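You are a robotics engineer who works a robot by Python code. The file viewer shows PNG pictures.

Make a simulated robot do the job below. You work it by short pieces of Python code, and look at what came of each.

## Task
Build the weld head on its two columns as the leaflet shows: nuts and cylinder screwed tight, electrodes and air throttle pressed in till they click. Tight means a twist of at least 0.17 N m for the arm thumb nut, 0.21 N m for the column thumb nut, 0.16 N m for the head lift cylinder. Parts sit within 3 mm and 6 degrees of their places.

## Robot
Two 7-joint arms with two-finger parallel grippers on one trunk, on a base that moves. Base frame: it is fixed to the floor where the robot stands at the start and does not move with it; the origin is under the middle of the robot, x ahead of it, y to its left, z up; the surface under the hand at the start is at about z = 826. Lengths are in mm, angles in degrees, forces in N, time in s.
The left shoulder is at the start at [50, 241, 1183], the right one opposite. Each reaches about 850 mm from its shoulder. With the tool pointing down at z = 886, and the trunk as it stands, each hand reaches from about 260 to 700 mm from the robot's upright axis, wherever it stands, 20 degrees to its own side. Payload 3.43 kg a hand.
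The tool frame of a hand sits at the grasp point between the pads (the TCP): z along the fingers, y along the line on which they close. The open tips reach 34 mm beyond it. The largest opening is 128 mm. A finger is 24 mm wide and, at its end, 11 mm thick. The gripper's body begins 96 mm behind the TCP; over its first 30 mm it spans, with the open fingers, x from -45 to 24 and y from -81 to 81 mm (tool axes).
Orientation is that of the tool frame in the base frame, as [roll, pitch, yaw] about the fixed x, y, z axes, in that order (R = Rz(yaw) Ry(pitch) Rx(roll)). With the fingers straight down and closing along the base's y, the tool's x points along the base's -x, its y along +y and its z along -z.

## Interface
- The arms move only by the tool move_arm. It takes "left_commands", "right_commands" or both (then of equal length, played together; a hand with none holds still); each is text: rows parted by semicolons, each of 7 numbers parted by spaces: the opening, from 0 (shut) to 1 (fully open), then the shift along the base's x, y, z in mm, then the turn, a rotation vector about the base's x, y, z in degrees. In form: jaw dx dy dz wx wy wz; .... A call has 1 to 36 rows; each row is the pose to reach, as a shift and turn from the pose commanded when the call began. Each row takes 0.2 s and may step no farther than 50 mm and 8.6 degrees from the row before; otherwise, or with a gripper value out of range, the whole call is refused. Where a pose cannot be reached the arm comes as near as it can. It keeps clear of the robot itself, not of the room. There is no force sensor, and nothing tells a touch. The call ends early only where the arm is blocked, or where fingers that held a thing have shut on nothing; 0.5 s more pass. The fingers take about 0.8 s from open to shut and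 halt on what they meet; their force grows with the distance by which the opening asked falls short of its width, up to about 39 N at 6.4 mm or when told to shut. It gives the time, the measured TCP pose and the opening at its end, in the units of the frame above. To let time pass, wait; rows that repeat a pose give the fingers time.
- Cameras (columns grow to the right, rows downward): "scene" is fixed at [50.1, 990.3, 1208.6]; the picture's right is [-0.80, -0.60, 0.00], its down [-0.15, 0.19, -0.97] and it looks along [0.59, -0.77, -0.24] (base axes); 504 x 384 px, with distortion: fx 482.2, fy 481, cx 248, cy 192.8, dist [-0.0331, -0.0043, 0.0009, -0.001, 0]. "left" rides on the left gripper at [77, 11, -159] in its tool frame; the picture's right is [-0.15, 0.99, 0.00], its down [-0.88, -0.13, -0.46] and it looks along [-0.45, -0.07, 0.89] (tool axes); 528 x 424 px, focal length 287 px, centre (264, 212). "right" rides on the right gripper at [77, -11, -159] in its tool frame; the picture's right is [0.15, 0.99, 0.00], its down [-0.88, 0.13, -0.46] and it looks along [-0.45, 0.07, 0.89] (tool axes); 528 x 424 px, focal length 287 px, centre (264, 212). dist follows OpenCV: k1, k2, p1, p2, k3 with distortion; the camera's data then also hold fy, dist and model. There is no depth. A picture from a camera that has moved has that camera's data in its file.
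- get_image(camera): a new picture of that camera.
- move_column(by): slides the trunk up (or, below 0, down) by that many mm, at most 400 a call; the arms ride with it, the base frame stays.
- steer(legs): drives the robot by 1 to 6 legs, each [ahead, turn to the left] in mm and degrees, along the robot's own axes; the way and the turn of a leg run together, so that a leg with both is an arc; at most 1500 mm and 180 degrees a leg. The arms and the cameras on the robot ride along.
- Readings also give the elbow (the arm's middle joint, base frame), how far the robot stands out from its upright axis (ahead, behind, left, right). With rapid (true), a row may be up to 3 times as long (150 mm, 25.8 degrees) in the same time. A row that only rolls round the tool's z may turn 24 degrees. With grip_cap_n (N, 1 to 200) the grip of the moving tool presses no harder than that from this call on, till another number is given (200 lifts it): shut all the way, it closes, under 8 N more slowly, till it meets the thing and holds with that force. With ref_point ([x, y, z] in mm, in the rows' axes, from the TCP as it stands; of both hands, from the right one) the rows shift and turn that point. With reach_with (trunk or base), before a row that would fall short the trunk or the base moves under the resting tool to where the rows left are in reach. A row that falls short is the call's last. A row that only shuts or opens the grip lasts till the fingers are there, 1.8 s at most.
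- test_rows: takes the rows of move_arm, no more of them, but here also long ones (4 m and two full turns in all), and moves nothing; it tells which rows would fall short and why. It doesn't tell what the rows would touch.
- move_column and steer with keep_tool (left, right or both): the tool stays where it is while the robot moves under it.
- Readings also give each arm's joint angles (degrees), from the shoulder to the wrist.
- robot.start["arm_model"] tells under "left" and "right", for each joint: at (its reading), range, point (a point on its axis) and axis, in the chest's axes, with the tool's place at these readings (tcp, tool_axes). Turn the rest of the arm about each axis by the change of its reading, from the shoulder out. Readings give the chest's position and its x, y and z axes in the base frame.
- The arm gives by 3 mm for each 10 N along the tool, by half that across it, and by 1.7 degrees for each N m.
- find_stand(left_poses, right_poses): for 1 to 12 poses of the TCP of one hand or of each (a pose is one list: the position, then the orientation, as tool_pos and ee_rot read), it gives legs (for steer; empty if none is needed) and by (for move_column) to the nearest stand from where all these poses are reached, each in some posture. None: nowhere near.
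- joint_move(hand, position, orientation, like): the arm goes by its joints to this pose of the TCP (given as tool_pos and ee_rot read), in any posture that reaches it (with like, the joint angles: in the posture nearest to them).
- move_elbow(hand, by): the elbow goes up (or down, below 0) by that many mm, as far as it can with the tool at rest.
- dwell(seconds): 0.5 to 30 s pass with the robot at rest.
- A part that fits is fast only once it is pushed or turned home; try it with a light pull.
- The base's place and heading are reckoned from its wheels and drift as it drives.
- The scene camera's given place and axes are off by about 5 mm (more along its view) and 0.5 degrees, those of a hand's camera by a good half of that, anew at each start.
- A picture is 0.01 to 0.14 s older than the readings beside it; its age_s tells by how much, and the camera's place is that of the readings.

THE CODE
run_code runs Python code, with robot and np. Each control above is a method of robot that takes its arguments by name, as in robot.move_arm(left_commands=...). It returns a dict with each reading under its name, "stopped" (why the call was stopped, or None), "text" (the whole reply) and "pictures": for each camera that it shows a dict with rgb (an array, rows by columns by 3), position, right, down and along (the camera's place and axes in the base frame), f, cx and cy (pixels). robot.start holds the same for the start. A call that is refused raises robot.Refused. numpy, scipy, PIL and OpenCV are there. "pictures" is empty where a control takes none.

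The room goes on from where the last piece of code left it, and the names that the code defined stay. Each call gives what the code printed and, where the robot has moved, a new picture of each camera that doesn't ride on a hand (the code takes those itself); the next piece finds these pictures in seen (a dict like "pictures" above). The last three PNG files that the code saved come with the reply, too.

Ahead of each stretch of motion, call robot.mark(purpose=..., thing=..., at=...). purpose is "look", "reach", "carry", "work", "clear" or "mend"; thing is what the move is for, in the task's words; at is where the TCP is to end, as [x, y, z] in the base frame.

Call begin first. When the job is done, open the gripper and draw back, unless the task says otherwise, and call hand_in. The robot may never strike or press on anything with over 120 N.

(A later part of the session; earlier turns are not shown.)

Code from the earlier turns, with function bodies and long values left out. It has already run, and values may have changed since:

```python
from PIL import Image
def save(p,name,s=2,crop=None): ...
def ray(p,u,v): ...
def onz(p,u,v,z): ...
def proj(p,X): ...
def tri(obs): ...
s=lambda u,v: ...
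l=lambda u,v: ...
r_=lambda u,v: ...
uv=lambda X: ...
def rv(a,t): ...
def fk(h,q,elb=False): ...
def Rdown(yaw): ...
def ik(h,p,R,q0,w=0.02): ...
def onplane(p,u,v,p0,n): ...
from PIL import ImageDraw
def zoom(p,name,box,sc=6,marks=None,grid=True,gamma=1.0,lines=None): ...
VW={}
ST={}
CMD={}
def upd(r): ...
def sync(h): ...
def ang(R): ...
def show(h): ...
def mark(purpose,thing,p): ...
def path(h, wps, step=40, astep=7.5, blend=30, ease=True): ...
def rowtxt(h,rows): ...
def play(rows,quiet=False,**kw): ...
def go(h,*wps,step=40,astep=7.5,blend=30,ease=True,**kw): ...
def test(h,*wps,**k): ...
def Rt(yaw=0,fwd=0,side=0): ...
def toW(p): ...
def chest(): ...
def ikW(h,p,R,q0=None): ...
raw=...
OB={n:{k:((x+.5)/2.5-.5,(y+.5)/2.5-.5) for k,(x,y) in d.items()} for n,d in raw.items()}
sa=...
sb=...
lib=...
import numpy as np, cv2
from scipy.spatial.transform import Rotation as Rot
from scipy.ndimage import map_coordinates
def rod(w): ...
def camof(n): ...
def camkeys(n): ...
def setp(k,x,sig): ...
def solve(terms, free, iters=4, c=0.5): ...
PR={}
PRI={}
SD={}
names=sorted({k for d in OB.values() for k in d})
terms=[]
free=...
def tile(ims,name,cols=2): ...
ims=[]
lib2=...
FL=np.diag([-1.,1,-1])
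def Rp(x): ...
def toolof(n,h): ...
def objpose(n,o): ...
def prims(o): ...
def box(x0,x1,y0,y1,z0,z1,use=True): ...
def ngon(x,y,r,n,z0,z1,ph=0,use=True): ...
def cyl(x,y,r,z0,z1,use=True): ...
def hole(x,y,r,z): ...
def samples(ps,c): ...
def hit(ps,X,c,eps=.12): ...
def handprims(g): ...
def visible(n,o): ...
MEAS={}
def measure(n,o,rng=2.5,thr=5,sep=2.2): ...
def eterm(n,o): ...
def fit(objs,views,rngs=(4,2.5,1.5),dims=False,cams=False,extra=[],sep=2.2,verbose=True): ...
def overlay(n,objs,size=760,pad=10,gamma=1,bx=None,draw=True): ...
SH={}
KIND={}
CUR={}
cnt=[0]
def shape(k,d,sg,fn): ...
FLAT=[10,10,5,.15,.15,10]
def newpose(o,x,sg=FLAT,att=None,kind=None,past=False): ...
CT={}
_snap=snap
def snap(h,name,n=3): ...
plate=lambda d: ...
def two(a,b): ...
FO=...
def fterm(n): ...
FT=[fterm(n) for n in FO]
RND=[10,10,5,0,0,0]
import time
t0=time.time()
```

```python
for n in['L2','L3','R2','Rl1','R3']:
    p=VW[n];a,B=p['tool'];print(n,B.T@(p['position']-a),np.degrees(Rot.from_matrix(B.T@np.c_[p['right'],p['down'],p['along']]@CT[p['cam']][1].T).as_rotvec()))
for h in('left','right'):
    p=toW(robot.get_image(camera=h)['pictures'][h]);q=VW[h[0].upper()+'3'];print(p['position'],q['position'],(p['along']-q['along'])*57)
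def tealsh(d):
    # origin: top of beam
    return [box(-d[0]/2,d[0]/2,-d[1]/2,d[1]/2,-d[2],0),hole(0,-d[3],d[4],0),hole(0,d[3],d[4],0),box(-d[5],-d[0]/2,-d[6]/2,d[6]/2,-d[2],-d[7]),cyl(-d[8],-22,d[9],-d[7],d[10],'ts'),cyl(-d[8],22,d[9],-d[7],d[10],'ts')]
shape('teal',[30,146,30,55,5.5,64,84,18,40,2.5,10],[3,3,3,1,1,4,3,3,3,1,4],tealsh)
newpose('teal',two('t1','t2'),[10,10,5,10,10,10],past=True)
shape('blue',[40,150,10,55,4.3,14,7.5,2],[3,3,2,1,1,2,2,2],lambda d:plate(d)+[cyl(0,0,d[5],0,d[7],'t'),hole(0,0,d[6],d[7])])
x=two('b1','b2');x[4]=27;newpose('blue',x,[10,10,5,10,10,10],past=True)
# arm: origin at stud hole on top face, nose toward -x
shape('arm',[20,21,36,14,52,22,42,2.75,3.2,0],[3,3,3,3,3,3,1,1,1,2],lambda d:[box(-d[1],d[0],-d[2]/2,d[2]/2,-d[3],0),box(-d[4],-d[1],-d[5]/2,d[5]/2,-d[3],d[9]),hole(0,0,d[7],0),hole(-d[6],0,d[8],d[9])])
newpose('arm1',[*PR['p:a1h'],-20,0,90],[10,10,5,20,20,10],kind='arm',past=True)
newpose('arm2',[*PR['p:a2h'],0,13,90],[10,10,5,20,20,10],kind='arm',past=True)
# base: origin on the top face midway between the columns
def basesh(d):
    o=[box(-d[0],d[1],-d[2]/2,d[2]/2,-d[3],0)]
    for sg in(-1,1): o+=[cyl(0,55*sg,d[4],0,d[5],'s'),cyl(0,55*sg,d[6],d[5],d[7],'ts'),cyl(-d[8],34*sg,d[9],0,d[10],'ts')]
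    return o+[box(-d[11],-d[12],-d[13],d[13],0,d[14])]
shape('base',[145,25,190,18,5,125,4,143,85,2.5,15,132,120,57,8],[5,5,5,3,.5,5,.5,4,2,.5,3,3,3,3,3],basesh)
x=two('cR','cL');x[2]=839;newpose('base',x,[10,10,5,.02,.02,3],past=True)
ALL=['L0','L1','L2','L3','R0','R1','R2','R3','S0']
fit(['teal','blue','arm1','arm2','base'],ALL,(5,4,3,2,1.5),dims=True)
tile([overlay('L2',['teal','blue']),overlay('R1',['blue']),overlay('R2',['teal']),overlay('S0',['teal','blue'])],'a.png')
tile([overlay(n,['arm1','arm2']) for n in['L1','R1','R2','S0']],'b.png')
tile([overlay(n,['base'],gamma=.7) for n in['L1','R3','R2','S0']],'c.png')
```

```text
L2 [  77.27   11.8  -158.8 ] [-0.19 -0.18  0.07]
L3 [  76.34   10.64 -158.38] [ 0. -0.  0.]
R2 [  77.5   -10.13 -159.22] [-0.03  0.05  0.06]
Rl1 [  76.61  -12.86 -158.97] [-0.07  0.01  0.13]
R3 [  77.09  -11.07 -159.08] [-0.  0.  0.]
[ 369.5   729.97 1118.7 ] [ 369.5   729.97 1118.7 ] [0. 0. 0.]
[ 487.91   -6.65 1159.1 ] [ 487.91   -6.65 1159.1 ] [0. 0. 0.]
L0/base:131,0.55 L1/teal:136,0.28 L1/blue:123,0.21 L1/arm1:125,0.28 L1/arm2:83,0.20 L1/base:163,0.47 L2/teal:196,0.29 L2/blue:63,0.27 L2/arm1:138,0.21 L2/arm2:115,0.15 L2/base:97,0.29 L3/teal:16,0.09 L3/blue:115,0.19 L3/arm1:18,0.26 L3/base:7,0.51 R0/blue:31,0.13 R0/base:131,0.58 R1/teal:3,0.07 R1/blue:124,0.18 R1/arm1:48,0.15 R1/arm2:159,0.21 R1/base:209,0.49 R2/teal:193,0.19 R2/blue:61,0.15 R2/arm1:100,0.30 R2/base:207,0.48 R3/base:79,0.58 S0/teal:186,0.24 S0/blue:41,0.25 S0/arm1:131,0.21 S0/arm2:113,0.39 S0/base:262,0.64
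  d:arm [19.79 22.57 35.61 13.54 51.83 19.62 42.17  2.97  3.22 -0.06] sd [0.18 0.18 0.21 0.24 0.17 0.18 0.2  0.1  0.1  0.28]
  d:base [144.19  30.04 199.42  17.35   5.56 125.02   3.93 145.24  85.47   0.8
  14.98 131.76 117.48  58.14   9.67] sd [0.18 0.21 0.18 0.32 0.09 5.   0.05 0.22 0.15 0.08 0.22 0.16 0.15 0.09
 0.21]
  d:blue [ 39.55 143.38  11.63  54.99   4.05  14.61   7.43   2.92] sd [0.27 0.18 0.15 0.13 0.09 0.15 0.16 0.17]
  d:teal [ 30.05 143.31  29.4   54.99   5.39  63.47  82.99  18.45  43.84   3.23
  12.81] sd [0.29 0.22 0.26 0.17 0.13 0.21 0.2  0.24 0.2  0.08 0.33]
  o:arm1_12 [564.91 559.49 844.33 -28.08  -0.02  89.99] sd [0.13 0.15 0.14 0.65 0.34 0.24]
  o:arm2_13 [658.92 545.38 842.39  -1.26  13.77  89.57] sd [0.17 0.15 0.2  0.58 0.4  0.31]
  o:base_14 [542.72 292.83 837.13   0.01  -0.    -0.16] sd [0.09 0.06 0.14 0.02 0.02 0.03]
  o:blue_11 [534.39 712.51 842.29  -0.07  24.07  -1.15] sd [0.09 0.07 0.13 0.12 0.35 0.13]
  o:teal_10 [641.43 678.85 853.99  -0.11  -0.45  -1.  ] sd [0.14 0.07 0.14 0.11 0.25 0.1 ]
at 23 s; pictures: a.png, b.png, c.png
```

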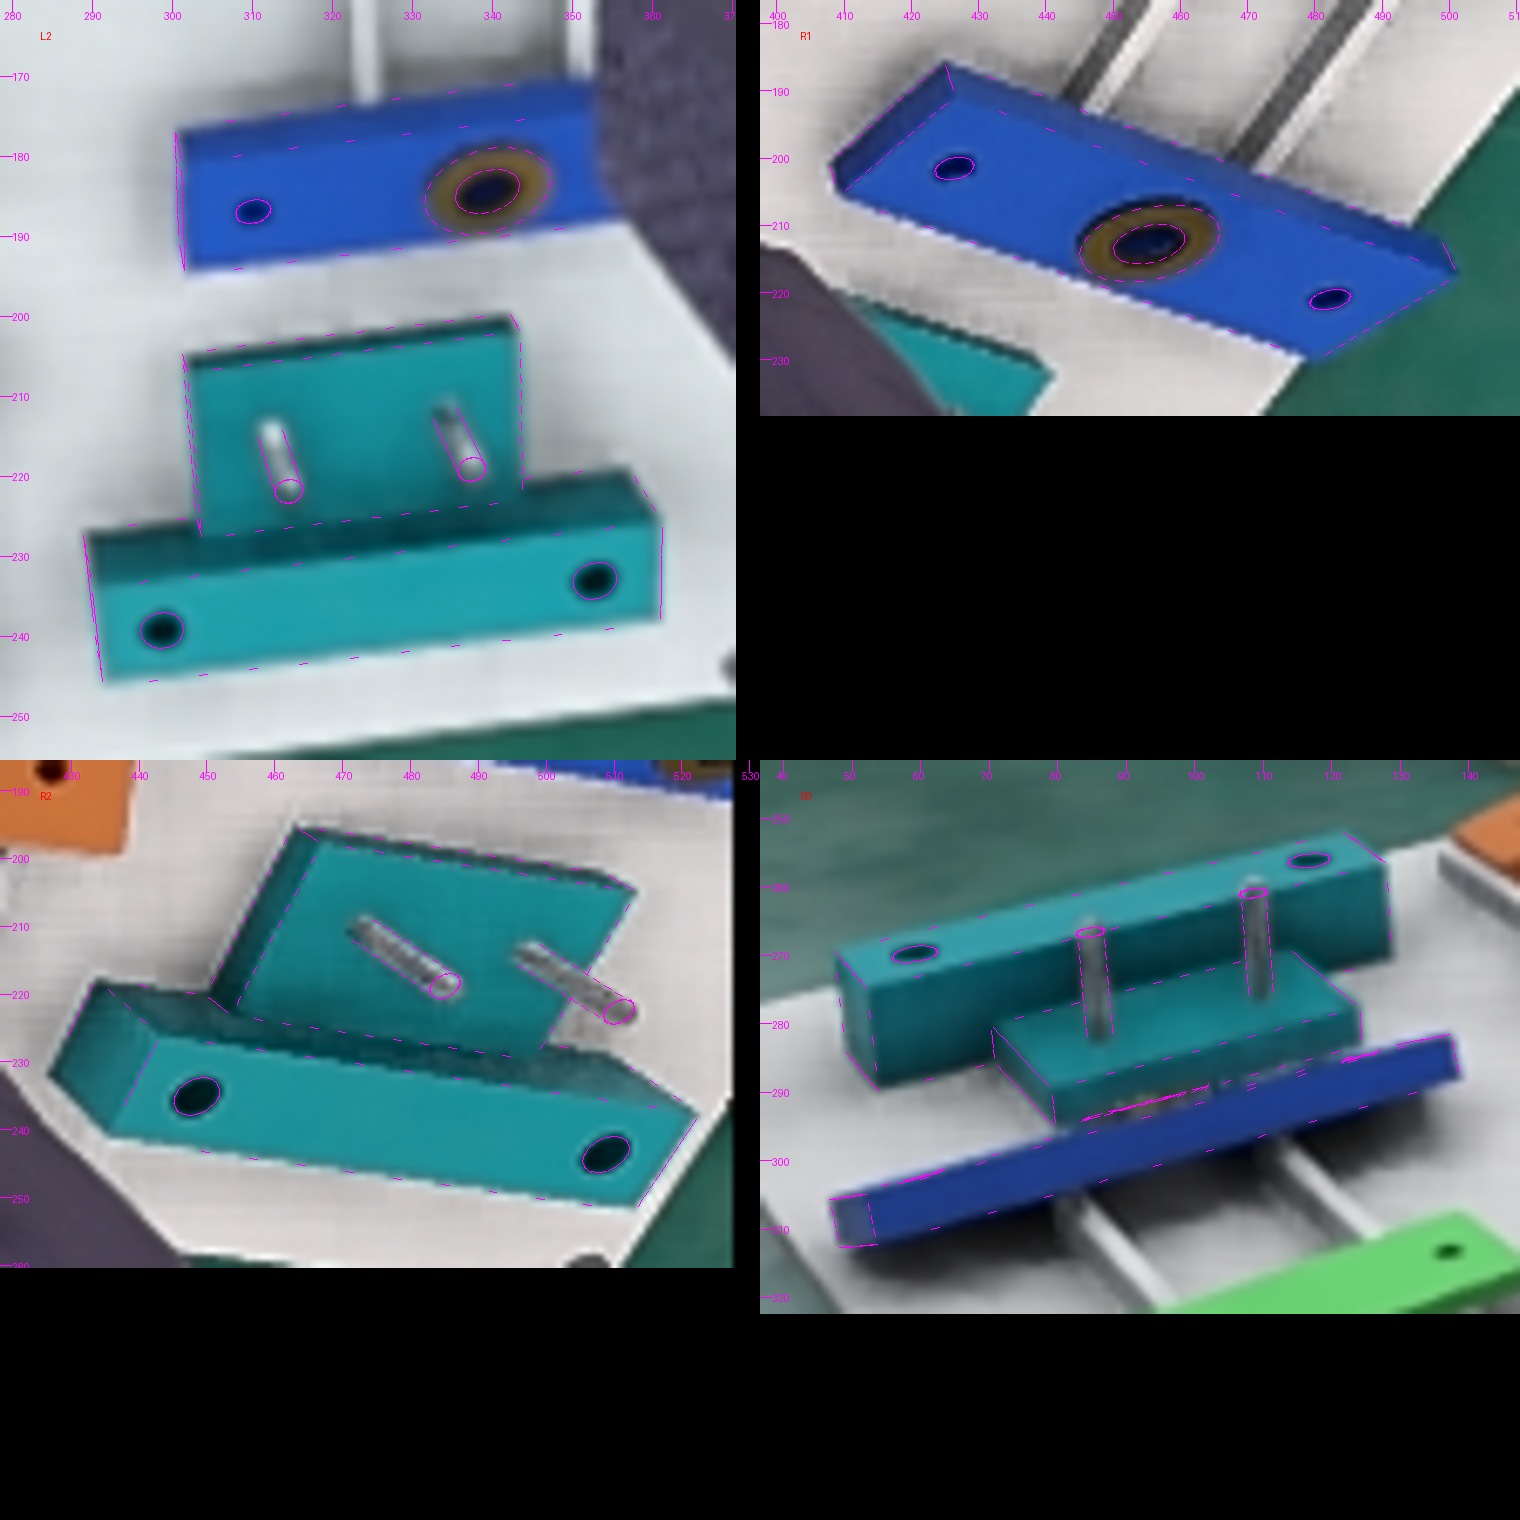

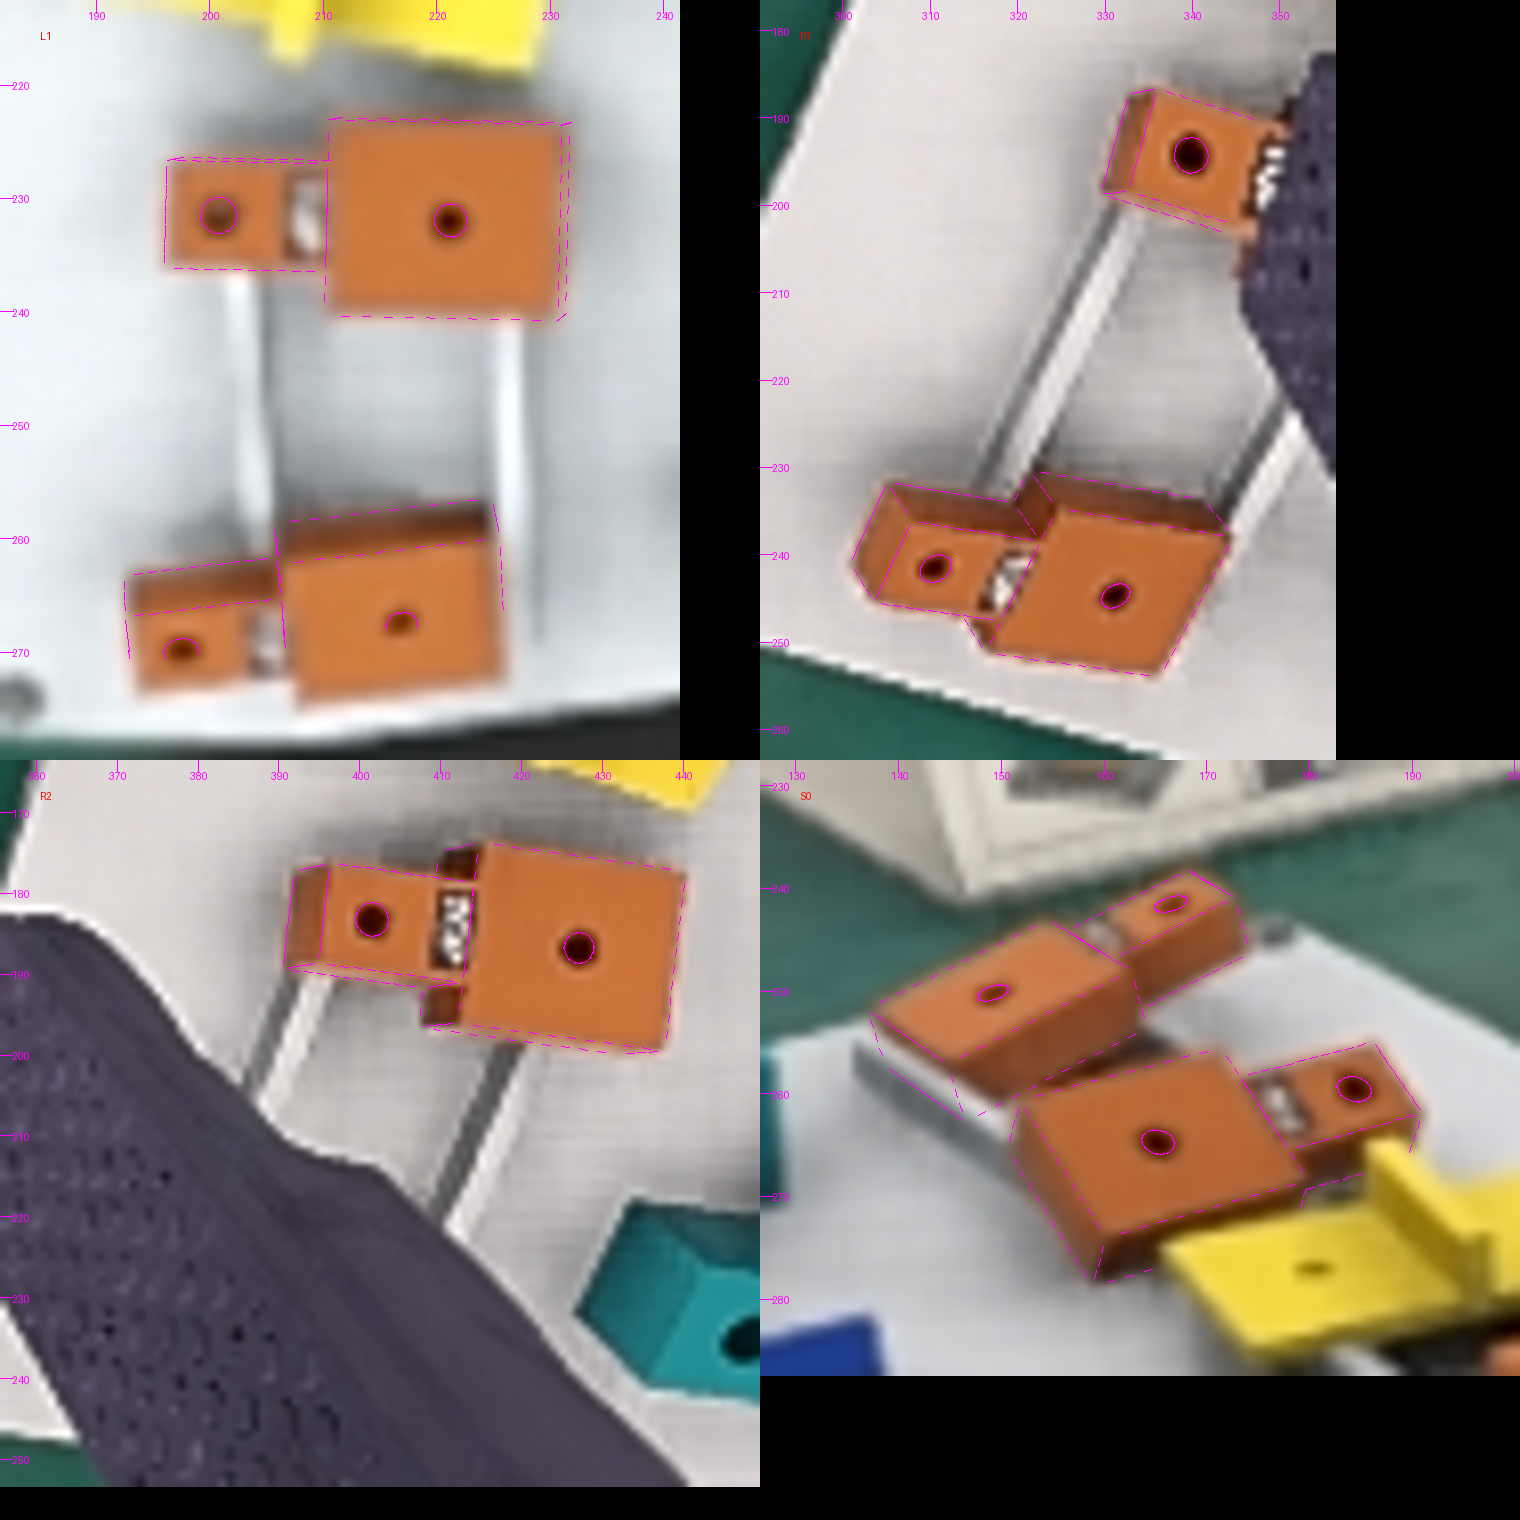

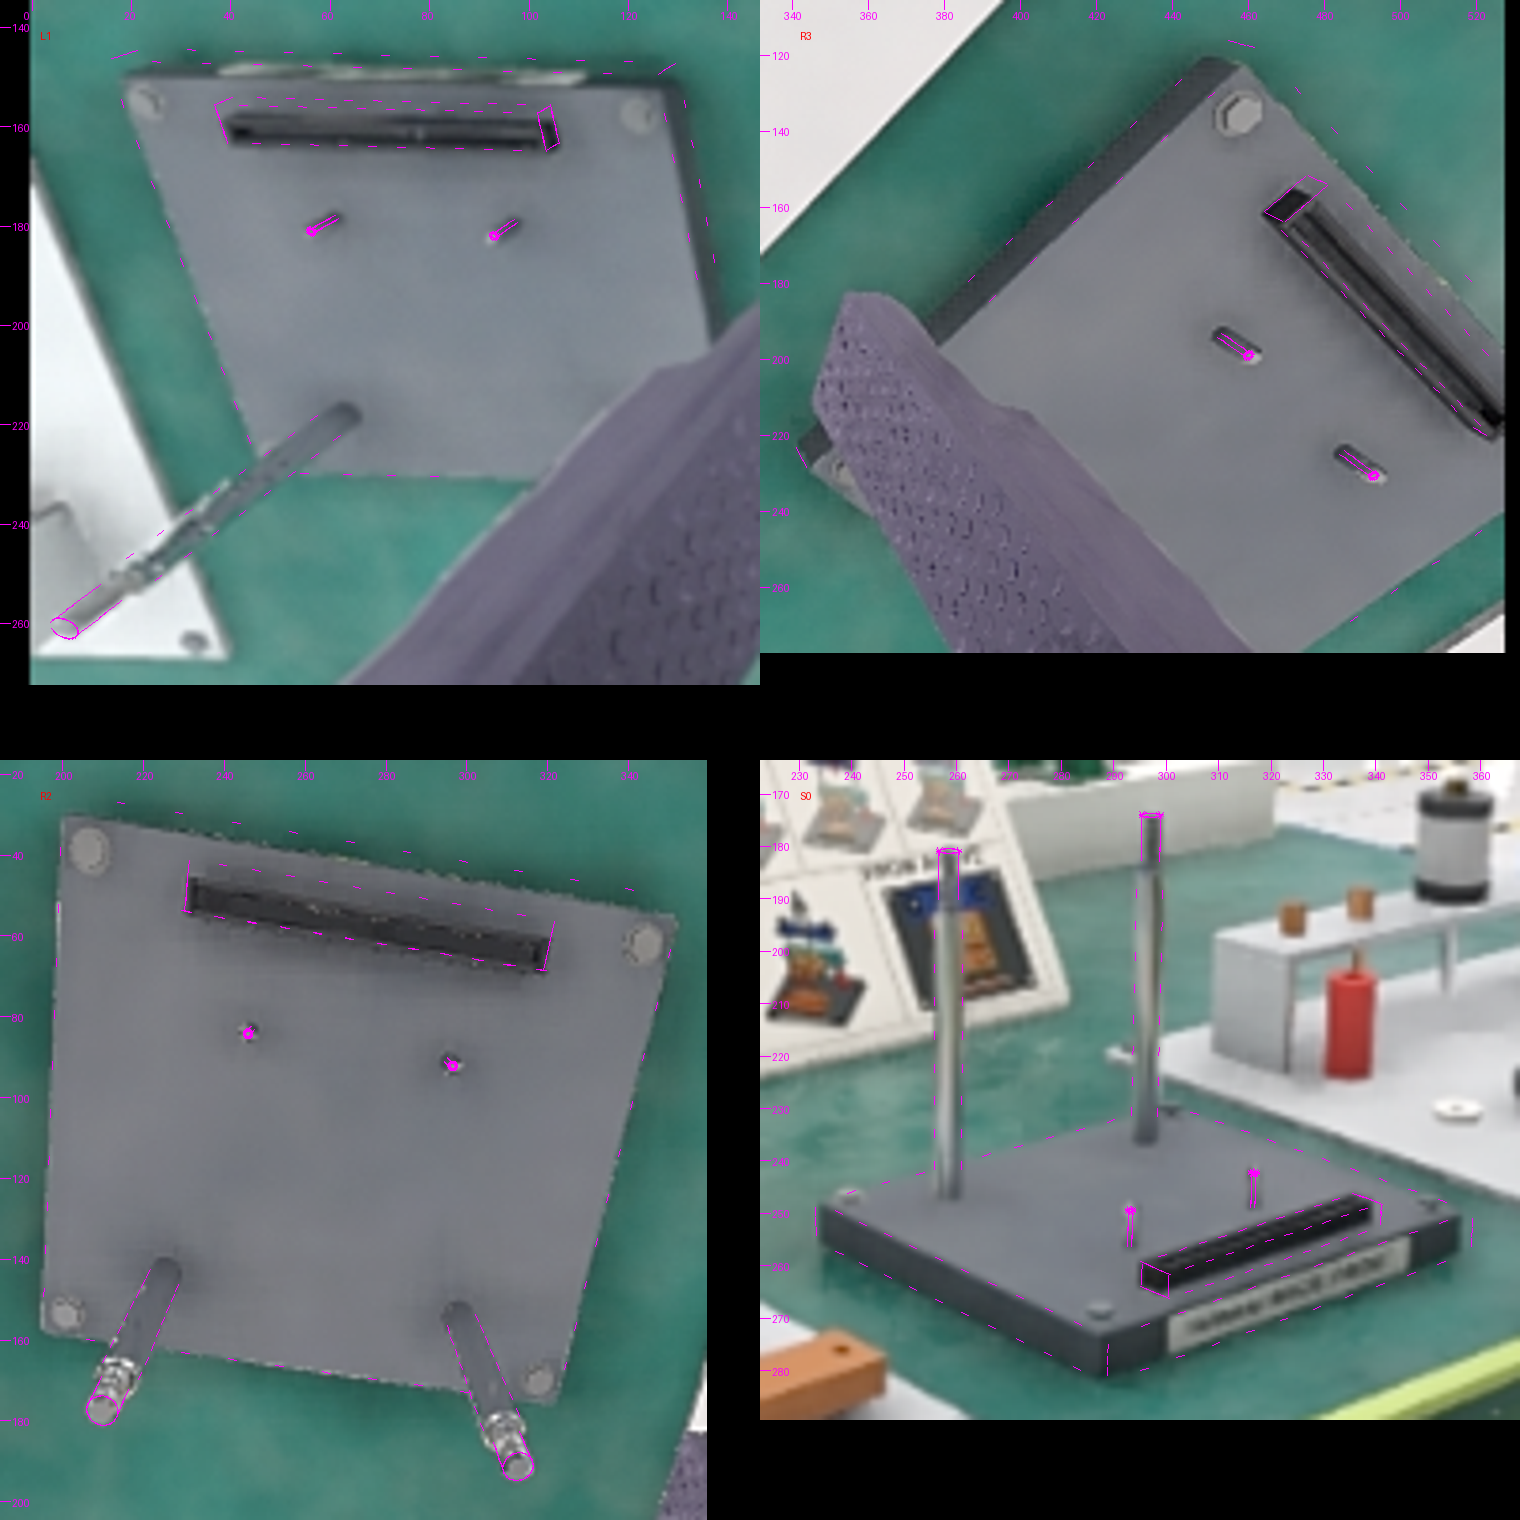

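```python
def Rn(p):
    u_,_,v_=np.linalg.svd(np.c_[p['right'],p['down'],p['along']]);return u_@v_
for h,ns,y in(('left',['L2','L3'],11),('right',['R2','Rl1','R3'],-11)):
    CT[h]=(np.array([77,y*1.03,-159.]),Rot.from_matrix([VW[n]['tool'][1].T@Rn(VW[n]) for n in ns]).mean().as_matrix())
def fuse(p):
    if p['cam']=='scene' or 'tread' in p: return
    t,Rc_=CT[p['cam']];B=Rn(p)@Rc_.T;a=p['position']-B@t;p['tpic']=(a,B);p['tread']=p.get('tool',(a,B))
    a=(a+p['tread'][0])/2;B=Rot.from_matrix([B,p['tread'][1]]).mean().as_matrix()
    p['tool']=(a,B);p['position']=a+B@t;p['right'],p['down'],p['along']=(B@Rc_).T
    if p['name'] not in('L0','R0','L1','R1'): p['tools'][p['cam']]=(a,B)
    setp('v:'+p['name'],np.zeros(6),[.4]*3+[.07]*3)
for p in VW.values(): fuse(p)
_snap2=snap
def snap(h,name,n=3):
    p=_snap2(h,name,n);p['cmd']=dict(CMD);fuse(p);return p
VW['L3']['cmd']=VW['R3']['cmd']=dict(CMD)
shape('base',[138,32,200,17,5,120,3.9,145.3,86,2.4,17,127,117,58,10],[1,1,1,2,.2,0,.2,2,1,.1,1.5,1,1,1,1],basesh)
OBJ0=['green','bar','yellow','trayL','trayR','wA','wB','rA','rB','teal','blue','arm1','arm2','base']
fit(OBJ0,ALL,(2,1.5,1.5),dims=True,cams=True,extra=FT)
for n in ALL[:-1]:
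    p=VW[n];print(n,PR['v:'+n],'read-mean',p['tread'][0]-p['tool'][0],np.degrees(Rot.from_matrix(p['tread'][1]@p['tool'][1].T).as_rotvec()))
tile([overlay(n,['base'],gamma=.7) for n in['R1','R3','R2','S0']],'c.png')
```

```text
L0/bar:81,0.20 L0/yellow:54,0.44 L0/trayL:9,0.11 L0/trayR:10,0.33 L0/wA:11,0.09 L0/rB:15,0.33 L0/base:184,0.36 L1/green:75,0.27 L1/bar:80,0.25 L1/yellow:105,0.13 L1/trayL:24,0.25 L1/trayR:9,0.15 L1/teal:139,0.29 L1/blue:120,0.17 L1/arm1:125,0.24 L1/arm2:90,0.16 L1/base:211,0.37 L2/green:61,0.24 L2/bar:54,0.22 L2/yellow:105,0.22 L2/trayL:24,0.25 L2/trayR:11,0.13 L2/wA:36,0.23 L2/wB:36,0.18 L2/rA:40,0.34 L2/teal:194,0.28 L2/blue:60,0.25 L2/arm1:138,0.20 L2/arm2:115,0.13 L2/base:134,0.30 L3/green:68,0.15 L3/bar:76,0.16 L3/yellow:8,0.21 L3/trayL:21,0.12 L3/teal:16,0.12 L3/blue:118,0.19 L3/arm1:17,0.20 L3/base:8,0.27 R0/bar:69,0.06 R0/yellow:23,0.23 R0/trayL:6,0.04 R0/trayR:34,0.08 R0/wA:36,0.11 R0/wB:36,0.18 R0/rA:58,0.22 R0/rB:57,0.11 R0/blue:34,0.14 R0/base:142,0.61 R1/green:89,0.17 R1/bar:88,0.15 R1/yellow:92,0.10 R1/trayL:29,0.25 R1/trayR:13,0.30 R1/wA:7,0.12 R1/wB:36,0.14 R1/rA:56,0.14 R1/teal:3,0.21 R1/blue:122,0.16 R1/arm1:48,0.16 R1/arm2:159,0.21 R1/base:253,0.52 R2/bar:88,0.12 R2/yellow:130,0.16 R2/trayL:16,0.17 R2/trayR:9,0.51 R2/wA:36,0.19 R2/wB:36,0.13 R2/rA:53,0.13 R2/teal:190,0.19 R2/blue:61,0.14 R2/arm1:106,0.31 R2/base:249,0.53 R3/trayR:23,0.28 R3/wA:36,0.17 R3/wB:36,0.17 R3/rA:55,0.13 R3/base:125,0.28 S0/green:101,0.15 S0/bar:82,0.18 S0/yellow:102,0.17 S0/trayL:31,0.13 S0/trayR:33,0.10 S0/wA:10,0.42 S0/wB:10,0.41 S0/rA:27,0.15 S0/rB:25,0.25 S0/teal:181,0.22 S0/blue:39,0.16 S0/arm1:131,0.16 S0/arm2:112,0.34 S0/base:284,0.47
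  b:0 [-7.14  0.14  0.24] sd [0.5  0.46 0.06]
  b:1 [ 0.04 -0.61 -0.14] sd [0.45 0.4  0.06]
  c:left [ 1.62  2.37  1.25 -0.14 -0.24  0.18 -0.14 -0.04 -0.05  0.02] sd [0.28 0.36 0.89 0.08 0.07 0.05 0.14 0.11 0.29 0.32]
  c:right [ 2.09 -0.62  5.47 -0.08  0.01  0.17  0.15 -0.01 -0.02 -0.  ] sd [0.26 0.33 0.89 0.07 0.06 0.05 0.16 0.07 0.27 0.31]
  c:scene [ 7.16  5.28  0.79 -0.03 -0.03 -0.07 -0.09  0.05  0.14 -0.02] sd [0.97 1.11 1.99 0.08 0.07 0.04 0.19 0.18 0.47 0.5 ]
  d:arm [19.8  22.56 35.63 13.43 51.82 19.61 42.15  2.96  3.2   0.03] sd [0.18 0.18 0.21 0.24 0.18 0.18 0.2  0.1  0.1  0.28]
  d:bar [27.84 85.75 13.95 33.97  2.73] sd [0.13 0.15 0.21 0.08 0.05]
  d:base [138.84  29.85 199.1   18.68   5.46 120.     3.85 145.19  86.12   2.28
  17.71 126.97 117.53  57.99   9.65] sd [0.18 0.24 0.22 0.26 0.08 0.   0.06 0.27 0.15 0.05 0.19 0.18 0.17 0.08
 0.17]
  d:blue [ 39.52 143.39  11.69  55.01   4.03  14.43   7.53   3.07] sd [0.27 0.24 0.15 0.14 0.09 0.14 0.15 0.16]
  d:green [33.94 91.69  5.71 34.03  2.67] sd [0.18 0.18 0.25 0.1  0.06]
  d:red [11.72  6.05 49.16] sd [0.05 0.07 0.29]
  d:teal [ 30.01 143.45  29.36  55.04   5.39  63.4   83.08  18.49  43.95   3.24
  12.64] sd [0.29 0.27 0.26 0.18 0.13 0.23 0.22 0.24 0.2  0.08 0.33]
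  d:trayL [319.98 340.08   3.  ] sd [0.51 0.37 3.  ]
  d:trayR [302.01 340.13   3.  ] sd [0.46 0.52 0.  ]
  d:washer [11.11  2.76  3.  ] sd [0.05 0.06 1.  ]
  d:yellow [48.04 83.41  3.84 22.01  2.72  6.29 11.54  0.03] sd [0.18 0.23 1.75 0.11 0.08 0.16 0.19 0.14]
  f: [11.64 33.76  0.34] sd [0.1  0.47 0.24]
  o:arm1_12 [564.63 559.37 844.16 -27.83  -0.05  89.99] sd [0.44 0.34 0.78 0.65 0.34 0.24]
  o:arm2_13 [658.52 545.3  842.09  -0.87  13.56  89.7 ] sd [0.49 0.37 0.81 0.58 0.4  0.31]
  o:bar_2 [430.59 520.92 847.48  -0.04  -0.04   0.69] sd [0.41 0.29 0.76 0.09 0.14 0.1 ]
  o:base_14 [542.39 292.97 837.6    0.     0.01  -0.17] sd [0.38 0.28 0.77 0.02 0.02 0.06]
  o:blue_11 [533.94 712.37 842.46  -0.05  24.09  -1.13] sd [0.48 0.37 0.79 0.13 0.35 0.14]
  o:green_1 [428.66 716.84 839.34   0.01  -0.02   2.73] sd [0.47 0.35 0.78 0.11 0.14 0.12]
  o:rA_8 [579.11  65.32 874.03   0.     0.     0.  ] sd [0.46 0.35 0.8  0.   0.   0.  ]
  o:rB_9 [ 478.24 -128.71  874.52    0.      0.      0.  ] sd [0.63 0.64 1.04 0.   0.   0.  ]
  o:teal_10 [641.17 678.87 853.6   -0.04  -0.26  -0.93] sd [0.51 0.39 0.81 0.12 0.26 0.11]
  o:trayL_4 [544.63 622.27 823.13  -0.    -0.    -0.26] sd [0.5  0.35 0.78 0.02 0.02 0.07]
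  o:trayR_5 [532.45 -37.16 823.37  -0.    -0.    -0.27] sd [0.56 0.47 0.8  0.02 0.02 0.08]
  o:wA_6 [438.18  84.74 829.09   0.     0.     0.  ] sd [0.47 0.34 0.8  0.   0.   0.  ]
  o:wB_7 [504.95  73.67 829.21   0.     0.     0.  ] sd [0.47 0.35 0.81 0.   0.   0.  ]
  o:yellow_3 [505.74 537.47 837.75   0.04  -0.01 -10.55] sd [0.43 0.3  0.77 0.12 0.14 0.15]
L0 [ 0.23 -0.16 -0.31 -0.04  0.01  0.01] read-mean [0. 0. 0.] [-0. -0. -0.]
L1 [ 0.03  0.36  0.82 -0.02 -0.06 -0.01] read-mean [0. 0. 0.] [-0.  0. -0.]
L2 [-0.14 -0.09 -0.27  0.05  0.02 -0.03] read-mean [ 0.01 -0.35  0.05] [-0.05  0.05  0.02]
L3 [-0.15 -0.2  -0.07  0.01  0.02 -0.  ] read-mean [-0.19  0.46  0.36] [ 0.05 -0.05 -0.02]
R0 [-0.23  0.16  0.34 -0.01 -0.02  0.01] read-mean [0. 0. 0.] [ 0. -0.  0.]
R1 [-0.03 -0.36 -0.15 -0.06  0.03  0.05] read-mean [0. 0. 0.] [ 0. -0. -0.]
R2 [ 0.19  0.33 -0.26  0.   -0.02  0.02] read-mean [ 0.29 -0.6  -0.09] [ 0.   -0.01 -0.  ]
R3 [ 0.11 -0.03 -0.02  0.06  0.02 -0.08] read-mean [ 0.08 -0.1  -0.05] [ 0.01  0.02 -0.03]
at 23 s; pictures: c.png
```

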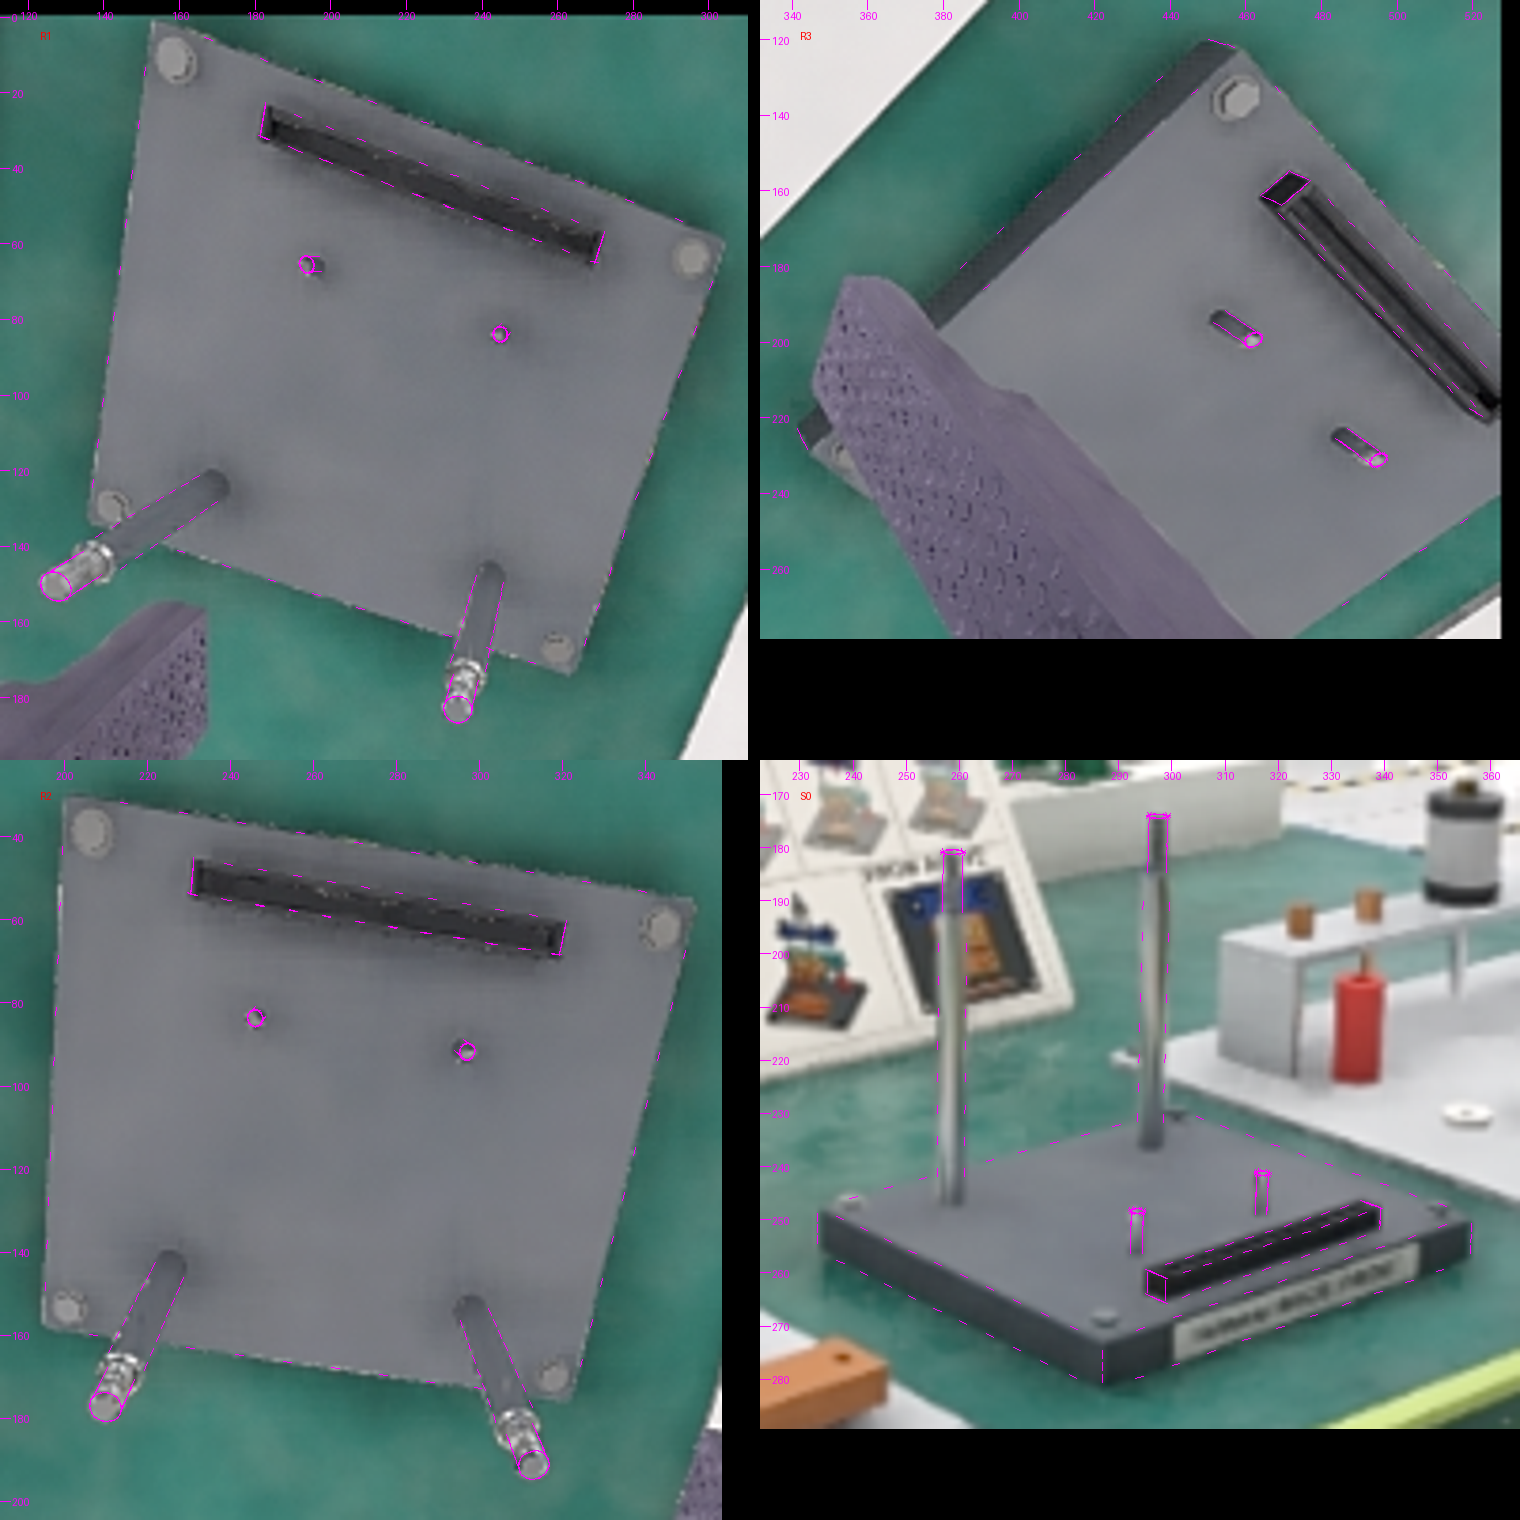

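```python
def wp(o):
    k,att=CUR[o];x=PR[k];return x[:3].copy(),Rp(x)
p,R=wp('green');g=np.array([p[0],p[1],867.0])
mark('reach','green insulating plate',g)
go('left',(g+[0,0,30],Rt(2.73),108),(g,None,108),step=25)
snap('left','L4');snap('scene','S4')
fit(['green','trayL','blue','bar','yellow'],['L4'],(2,),verbose=False) if 0 else None
def locate(n,objs,rngs=(3,2,1.5),sep=2.2):
    # refine only this view's pose against known things
    for rg in rngs:
        ts=[]
        for o in objs:
            if o in VW[n]['state']:
                measure(n,o,rg,sep=sep)
                if (n,o) in MEAS: ts.append(eterm(n,o))
        solve(ts,{'v:'+n},2,c=rg/4)
    print(n,'view corr',PR['v:'+n],'sd',SD['v:'+n],[(len(t[0]()),round(float(np.median(np.abs(t[0]()))*1.48),2)) for t in ts])
    a,B=toolof(n,VW[n]['cam']);c=VW[n]['cmd'][VW[n]['cam']];print('   true-cmd',a-c[0],np.degrees(Rot.from_matrix(B@FL@c[1].T).as_rotvec()),'read-true',VW[n]['tread'][0]-a,'pic-true',VW[n]['tpic'][0]-a)
locate('L4',OBJ0)
tile([overlay('L4','green',pad=35),overlay('S4','green',pad=20)],'a.png')
```

```text
left t 24.5 pos [428.67 716.45 867.4 ] ang [2.5  0.4  0.08] gap 108.3 meas-cmd [ 0.01 -0.39  0.4 ] [ 0.08  0.4  -0.23] q [ 55.  84. -69. 112.  82. -79.  30.] chest z 1184.1 stop None
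L4 view corr [ 0.41 -0.34 -0.97  0.03 -0.03 -0.01] sd [0.08 0.08 0.15 0.05 0.06 0.03] [(86, 0.49), (52, 0.22), (54, 0.25), (9, 0.26)]
   true-cmd [ 0.52 -0.13 -0.45] [ 0.1   0.31 -0.14] read-true [-0.51 -0.26  0.85] pic-true [-0.32  0.95  1.08]
at 24 s; pictures: scene, a.png
```

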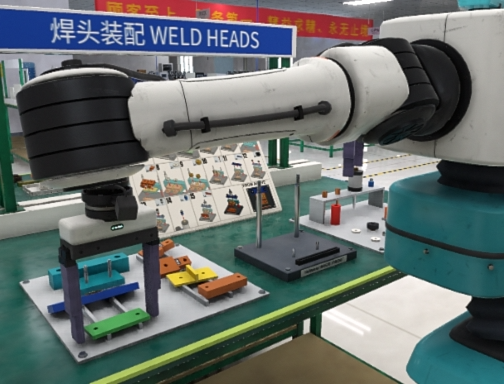

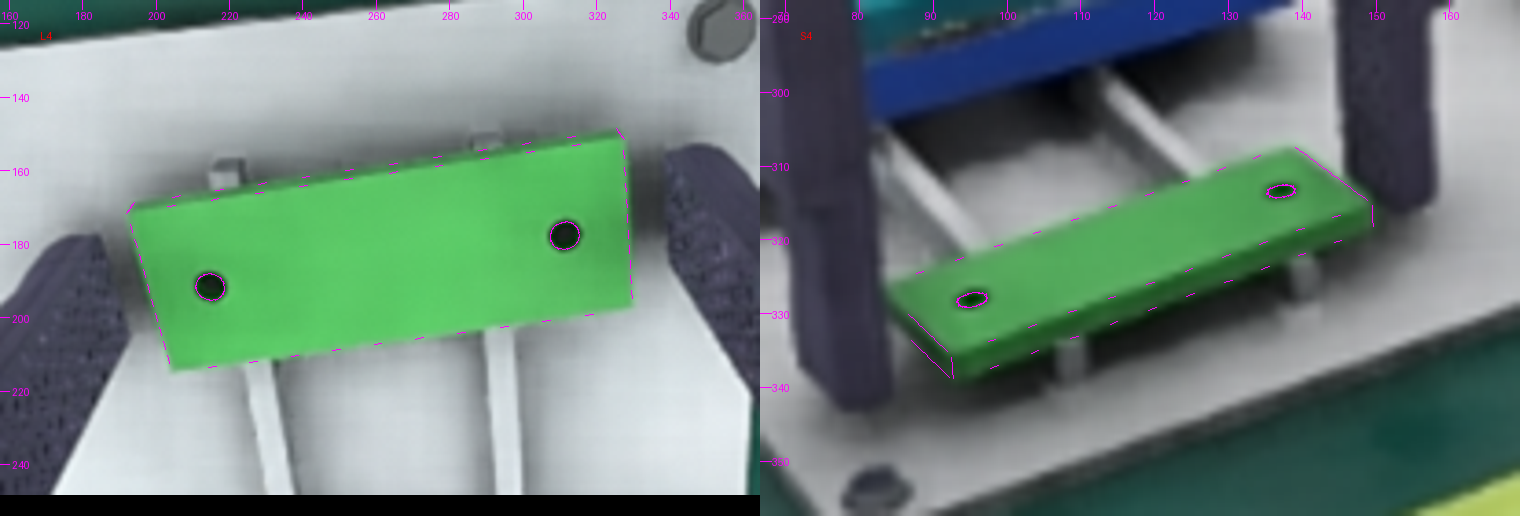

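```python
def jaw(h,mm,cap=None,quiet=False):
    kw={'grip_cap_n':cap} if cap else {}
    return play({h:[(CMD[h][0],CMD[h][1],mm/128.)]},quiet=quiet,**kw)
def xof(p,R): return np.r_[p,Rot.from_matrix(R).as_euler('xyz',degrees=True)]
def attach(o,h,sg=[2,2,1,1,1,3],tool=None):
    p,R=wp(o);a,B=tool or (ST[h][0],ST[h][1]@FL)
    newpose(o,xof(B.T@(p-a),B.T@R),sg,att=h);print(o,'in hand',PR[CUR[o][0]])
ALL.append('L4')
fit(OBJ0,ALL,(1.5,1.5),dims=True,cams=True,extra=FT,verbose=False);print(PR['d:green'],PR[CUR['green'][0]],PR['c:left'],PR['v:L4'])
jaw('left',0,20)
attach('green','left',tool=toolof('L4','left'))
bp,bR=wp('base');pin=bp+bR@[-86,0,0]
mark('carry','green insulating plate',[*pin[:2],871])
c=CMD['left'][0]
go('left',(c+[0,0,70],None),([*pin[:2],965],Rt(-.17)),blend=50)
snap('left','L5');snap('right','R5');snap('scene','S5')
fit('green','L5');locate('L5',['base','trayL','trayR','wA','wB','bar'])
overlay('L5',['green','base'],size=1400,gamma=.7).save('a.png')
```

```text
[33.93 91.85  5.51 34.02  2.8 ] [428.46 716.95 839.6    0.02  -0.02   2.75] [ 1.48  2.35  1.87 -0.11 -0.21  0.19 -0.31 -0.03 -0.04 -0.09] [ 0.17 -0.22 -0.51  0.02 -0.01 -0.01]
left t 25.6 pos [428.13 717.34 869.  ] ang [ 2.6   0.2  -0.11] gap 91.2 meas-cmd [-0.53  0.51  2.  ] [-0.11  0.2  -0.13] q [ 55.  85. -69. 112.  82. -79.  30.] chest z 1184.1 stop None
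green in hand [ -0.32   0.08 -27.41  -0.1   -0.34   0.16]
left t 29.1 pos [456.61 294.09 966.2 ] ang [-0.  -0.2 -0.3] gap 91.2 meas-cmd [0.24 0.8  1.2 ] [-0.3  -0.2   0.17] q [ 85.  15. -81. 102.  86. -98.  87.] chest z 1183.8 stop None
L5/green:65,0.28
  o:green_15 [ -0.02   0.12 -27.64   0.03  -1.06   0.16] sd [0.15 0.14 0.39 0.83 0.65 0.33]
L5 view corr [-0.36 -0.1  -0.12  0.04  0.06 -0.05] sd [0.14 0.12 0.09 0.03 0.06 0.02] [(140, 0.56), (7, 0.85), (6, 0.28), (36, 0.26), (36, 0.37), (46, 0.18)]
   true-cmd [0.23 0.14 1.12] [-0.25 -0.23  0.17] read-true [0.01 0.66 0.08] pic-true [ 0.71 -0.45  0.16]
at 29 s; pictures: scene, a.png
```

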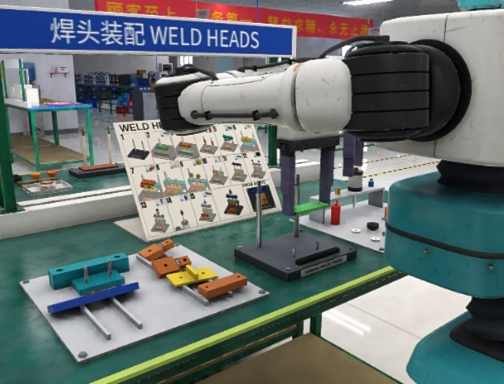

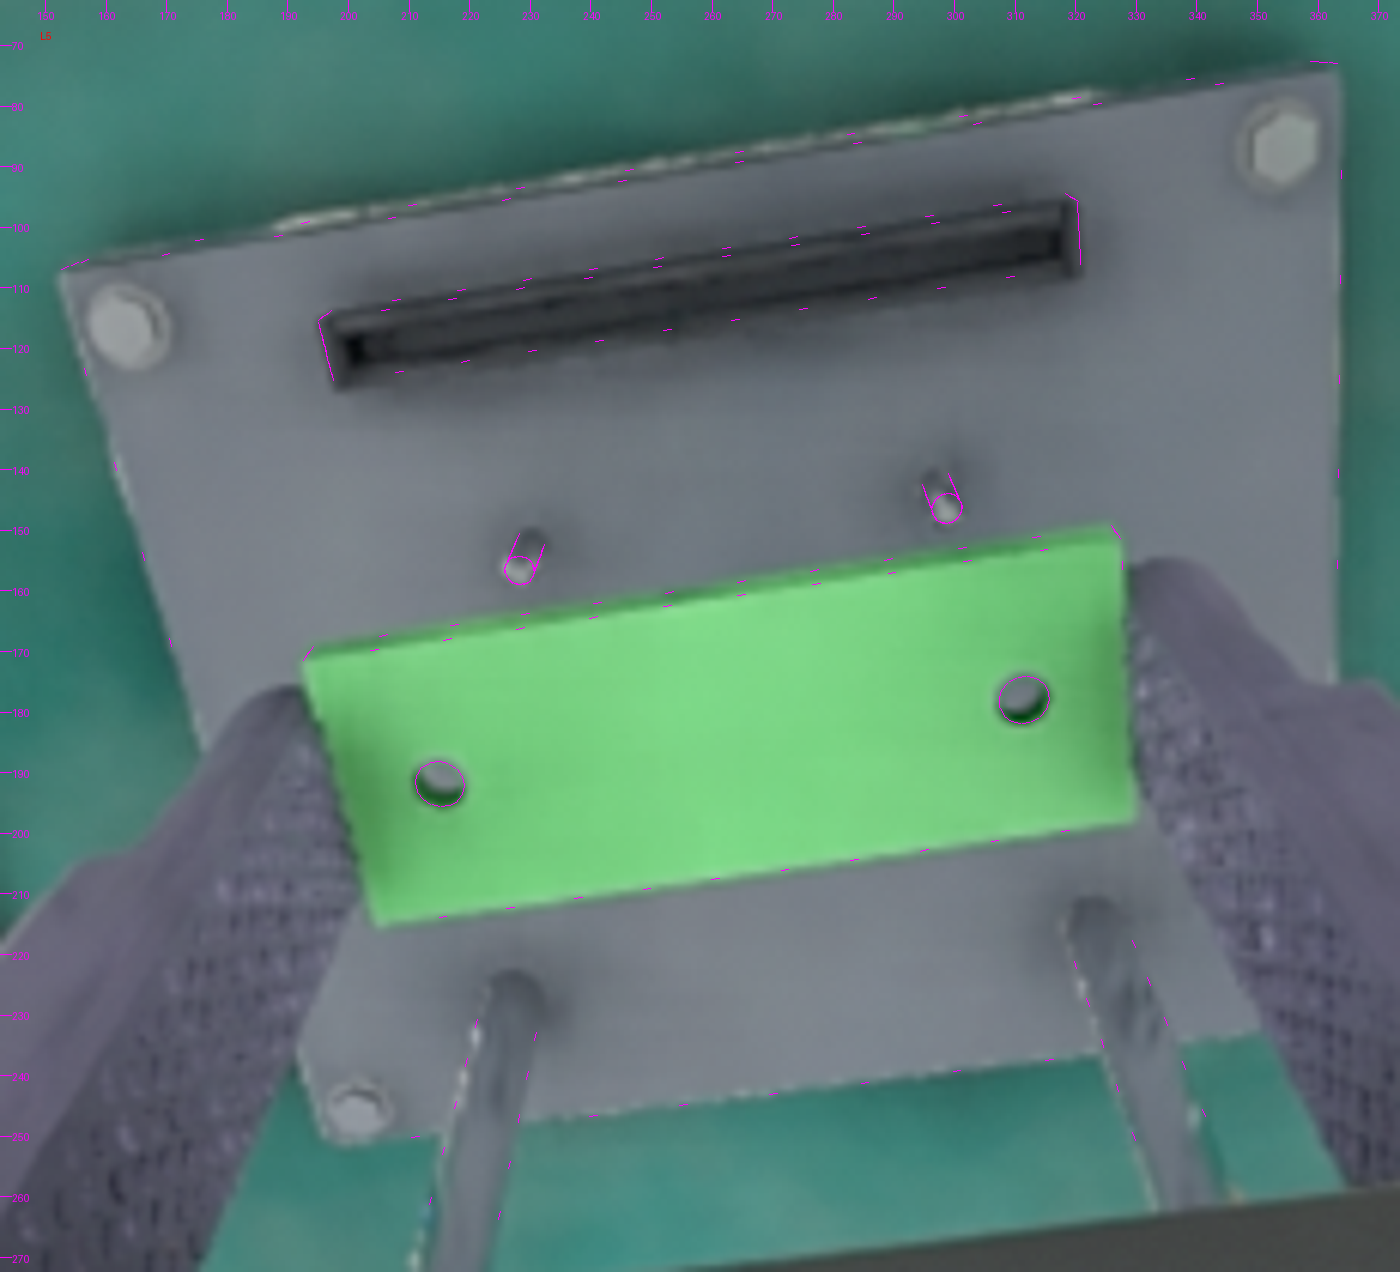

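```python
def goal(o,p,R,loc=(0,0,0),level=True):
    # tool pose (true) that puts the held thing's local point loc at p with orientation R
    x=PR[CUR[o][0]];B=R@Rp(x).T;return np.array(p,float)-B@(x[:3]+Rp(x)@np.array(loc,float)),B@FL
def offs(n):
    h=VW[n]['cam'];a,B=toolof(n,h);c=VW[n]['cmd'][h];return a-c[0],B@FL@c[1].T
def cmdfor(n,g):
    d,D=offs(n);return g[0]-d,D.T@g[1]
def err(n,o,p,R,loc=(0,0,0)):
    a,B=objpose(n,o);e=a+B@np.array(loc,float)-p;print('  ',o,'minus target',e,np.degrees(Rot.from_matrix(B@R.T).as_rotvec()));return e
Z=np.array([0,0,1.])
ALL.append('L5')
fit(OBJ0,ALL,(1.5,1.5),dims=True,cams=True,extra=FT,verbose=False);print(PR['d:base'],PR[CUR['base'][0]],PR[CUR['green'][0]],PR['c:left'],PR['v:L5'])
bp,bR=wp('base');pin=bp+bR@[-86,0,0]
c=cmdfor('L5',goal('green',pin+21*Z,bR,(0,0,-6)));print(c[0],ang(c[1]))
go('left',c,step=25)
snap('left','L6');snap('right','R6');snap('scene','S6')
locate('L6',['base','trayL','trayR','wA','wB','bar']);fit('green',['L5','L6']);err('L6','green',pin,bR,(0,0,-6))
tile([overlay('L6',['green'],pad=40,gamma=.7),overlay('R6',['green','base'],gamma=.7,bx=(400,150,528,280)),overlay('S6',['green','base'],bx=(270,220,350,270))],'a.png')
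```

```text
[139.    29.8  199.13  18.79   5.51 120.     3.87 145.07  86.29   2.26
  17.7  126.98 117.83  58.07   9.65] [542.43 293.05 837.9    0.     0.01  -0.14] [ -0.04   0.07 -27.63   0.02  -1.01   0.14] [ 1.47  2.46  1.84 -0.09 -0.2   0.18 -0.33 -0.09  0.06 -0.08] [-0.22 -0.07 -0.13  0.01  0.05 -0.03]
[456.6  293.02 891.43] [-0.48  1.26  0.27]
left t 30.3 pos [455.55 293.41 891.8 ] ang [-0.6   1.1   0.11] gap 91.2 meas-cmd [-1.06  0.39  0.37] [-0.16 -0.16 -0.13] q [ 78.  15. -87. 100.  79. -92.  84.] chest z 1183.6 stop None
L6 view corr [-0.09  0.87  0.25  0.05  0.01  0.02] sd [0.09 0.11 0.09 0.04 0.06 0.02] [(56, 0.51), (5, 0.99), (4, 0.54), (29, 0.21), (36, 0.2), (14, 0.21)]
   true-cmd [-0.    1.14  0.48] [-0.06 -0.2  -0.08] read-true [-1.05 -0.75 -0.11] pic-true [ 1.23 -1.   -0.38]
L5/green:51,0.26 L6/green:50,0.16
  o:green_15 [ -0.03   0.02 -27.64   0.12  -1.23   0.19] sd [0.13 0.11 0.31 0.76 0.63 0.3 ]
   green minus target [-0.35  1.05 20.36] [ 0.33 -0.17 -0.23]
at 30 s; pictures: scene, a.png
```

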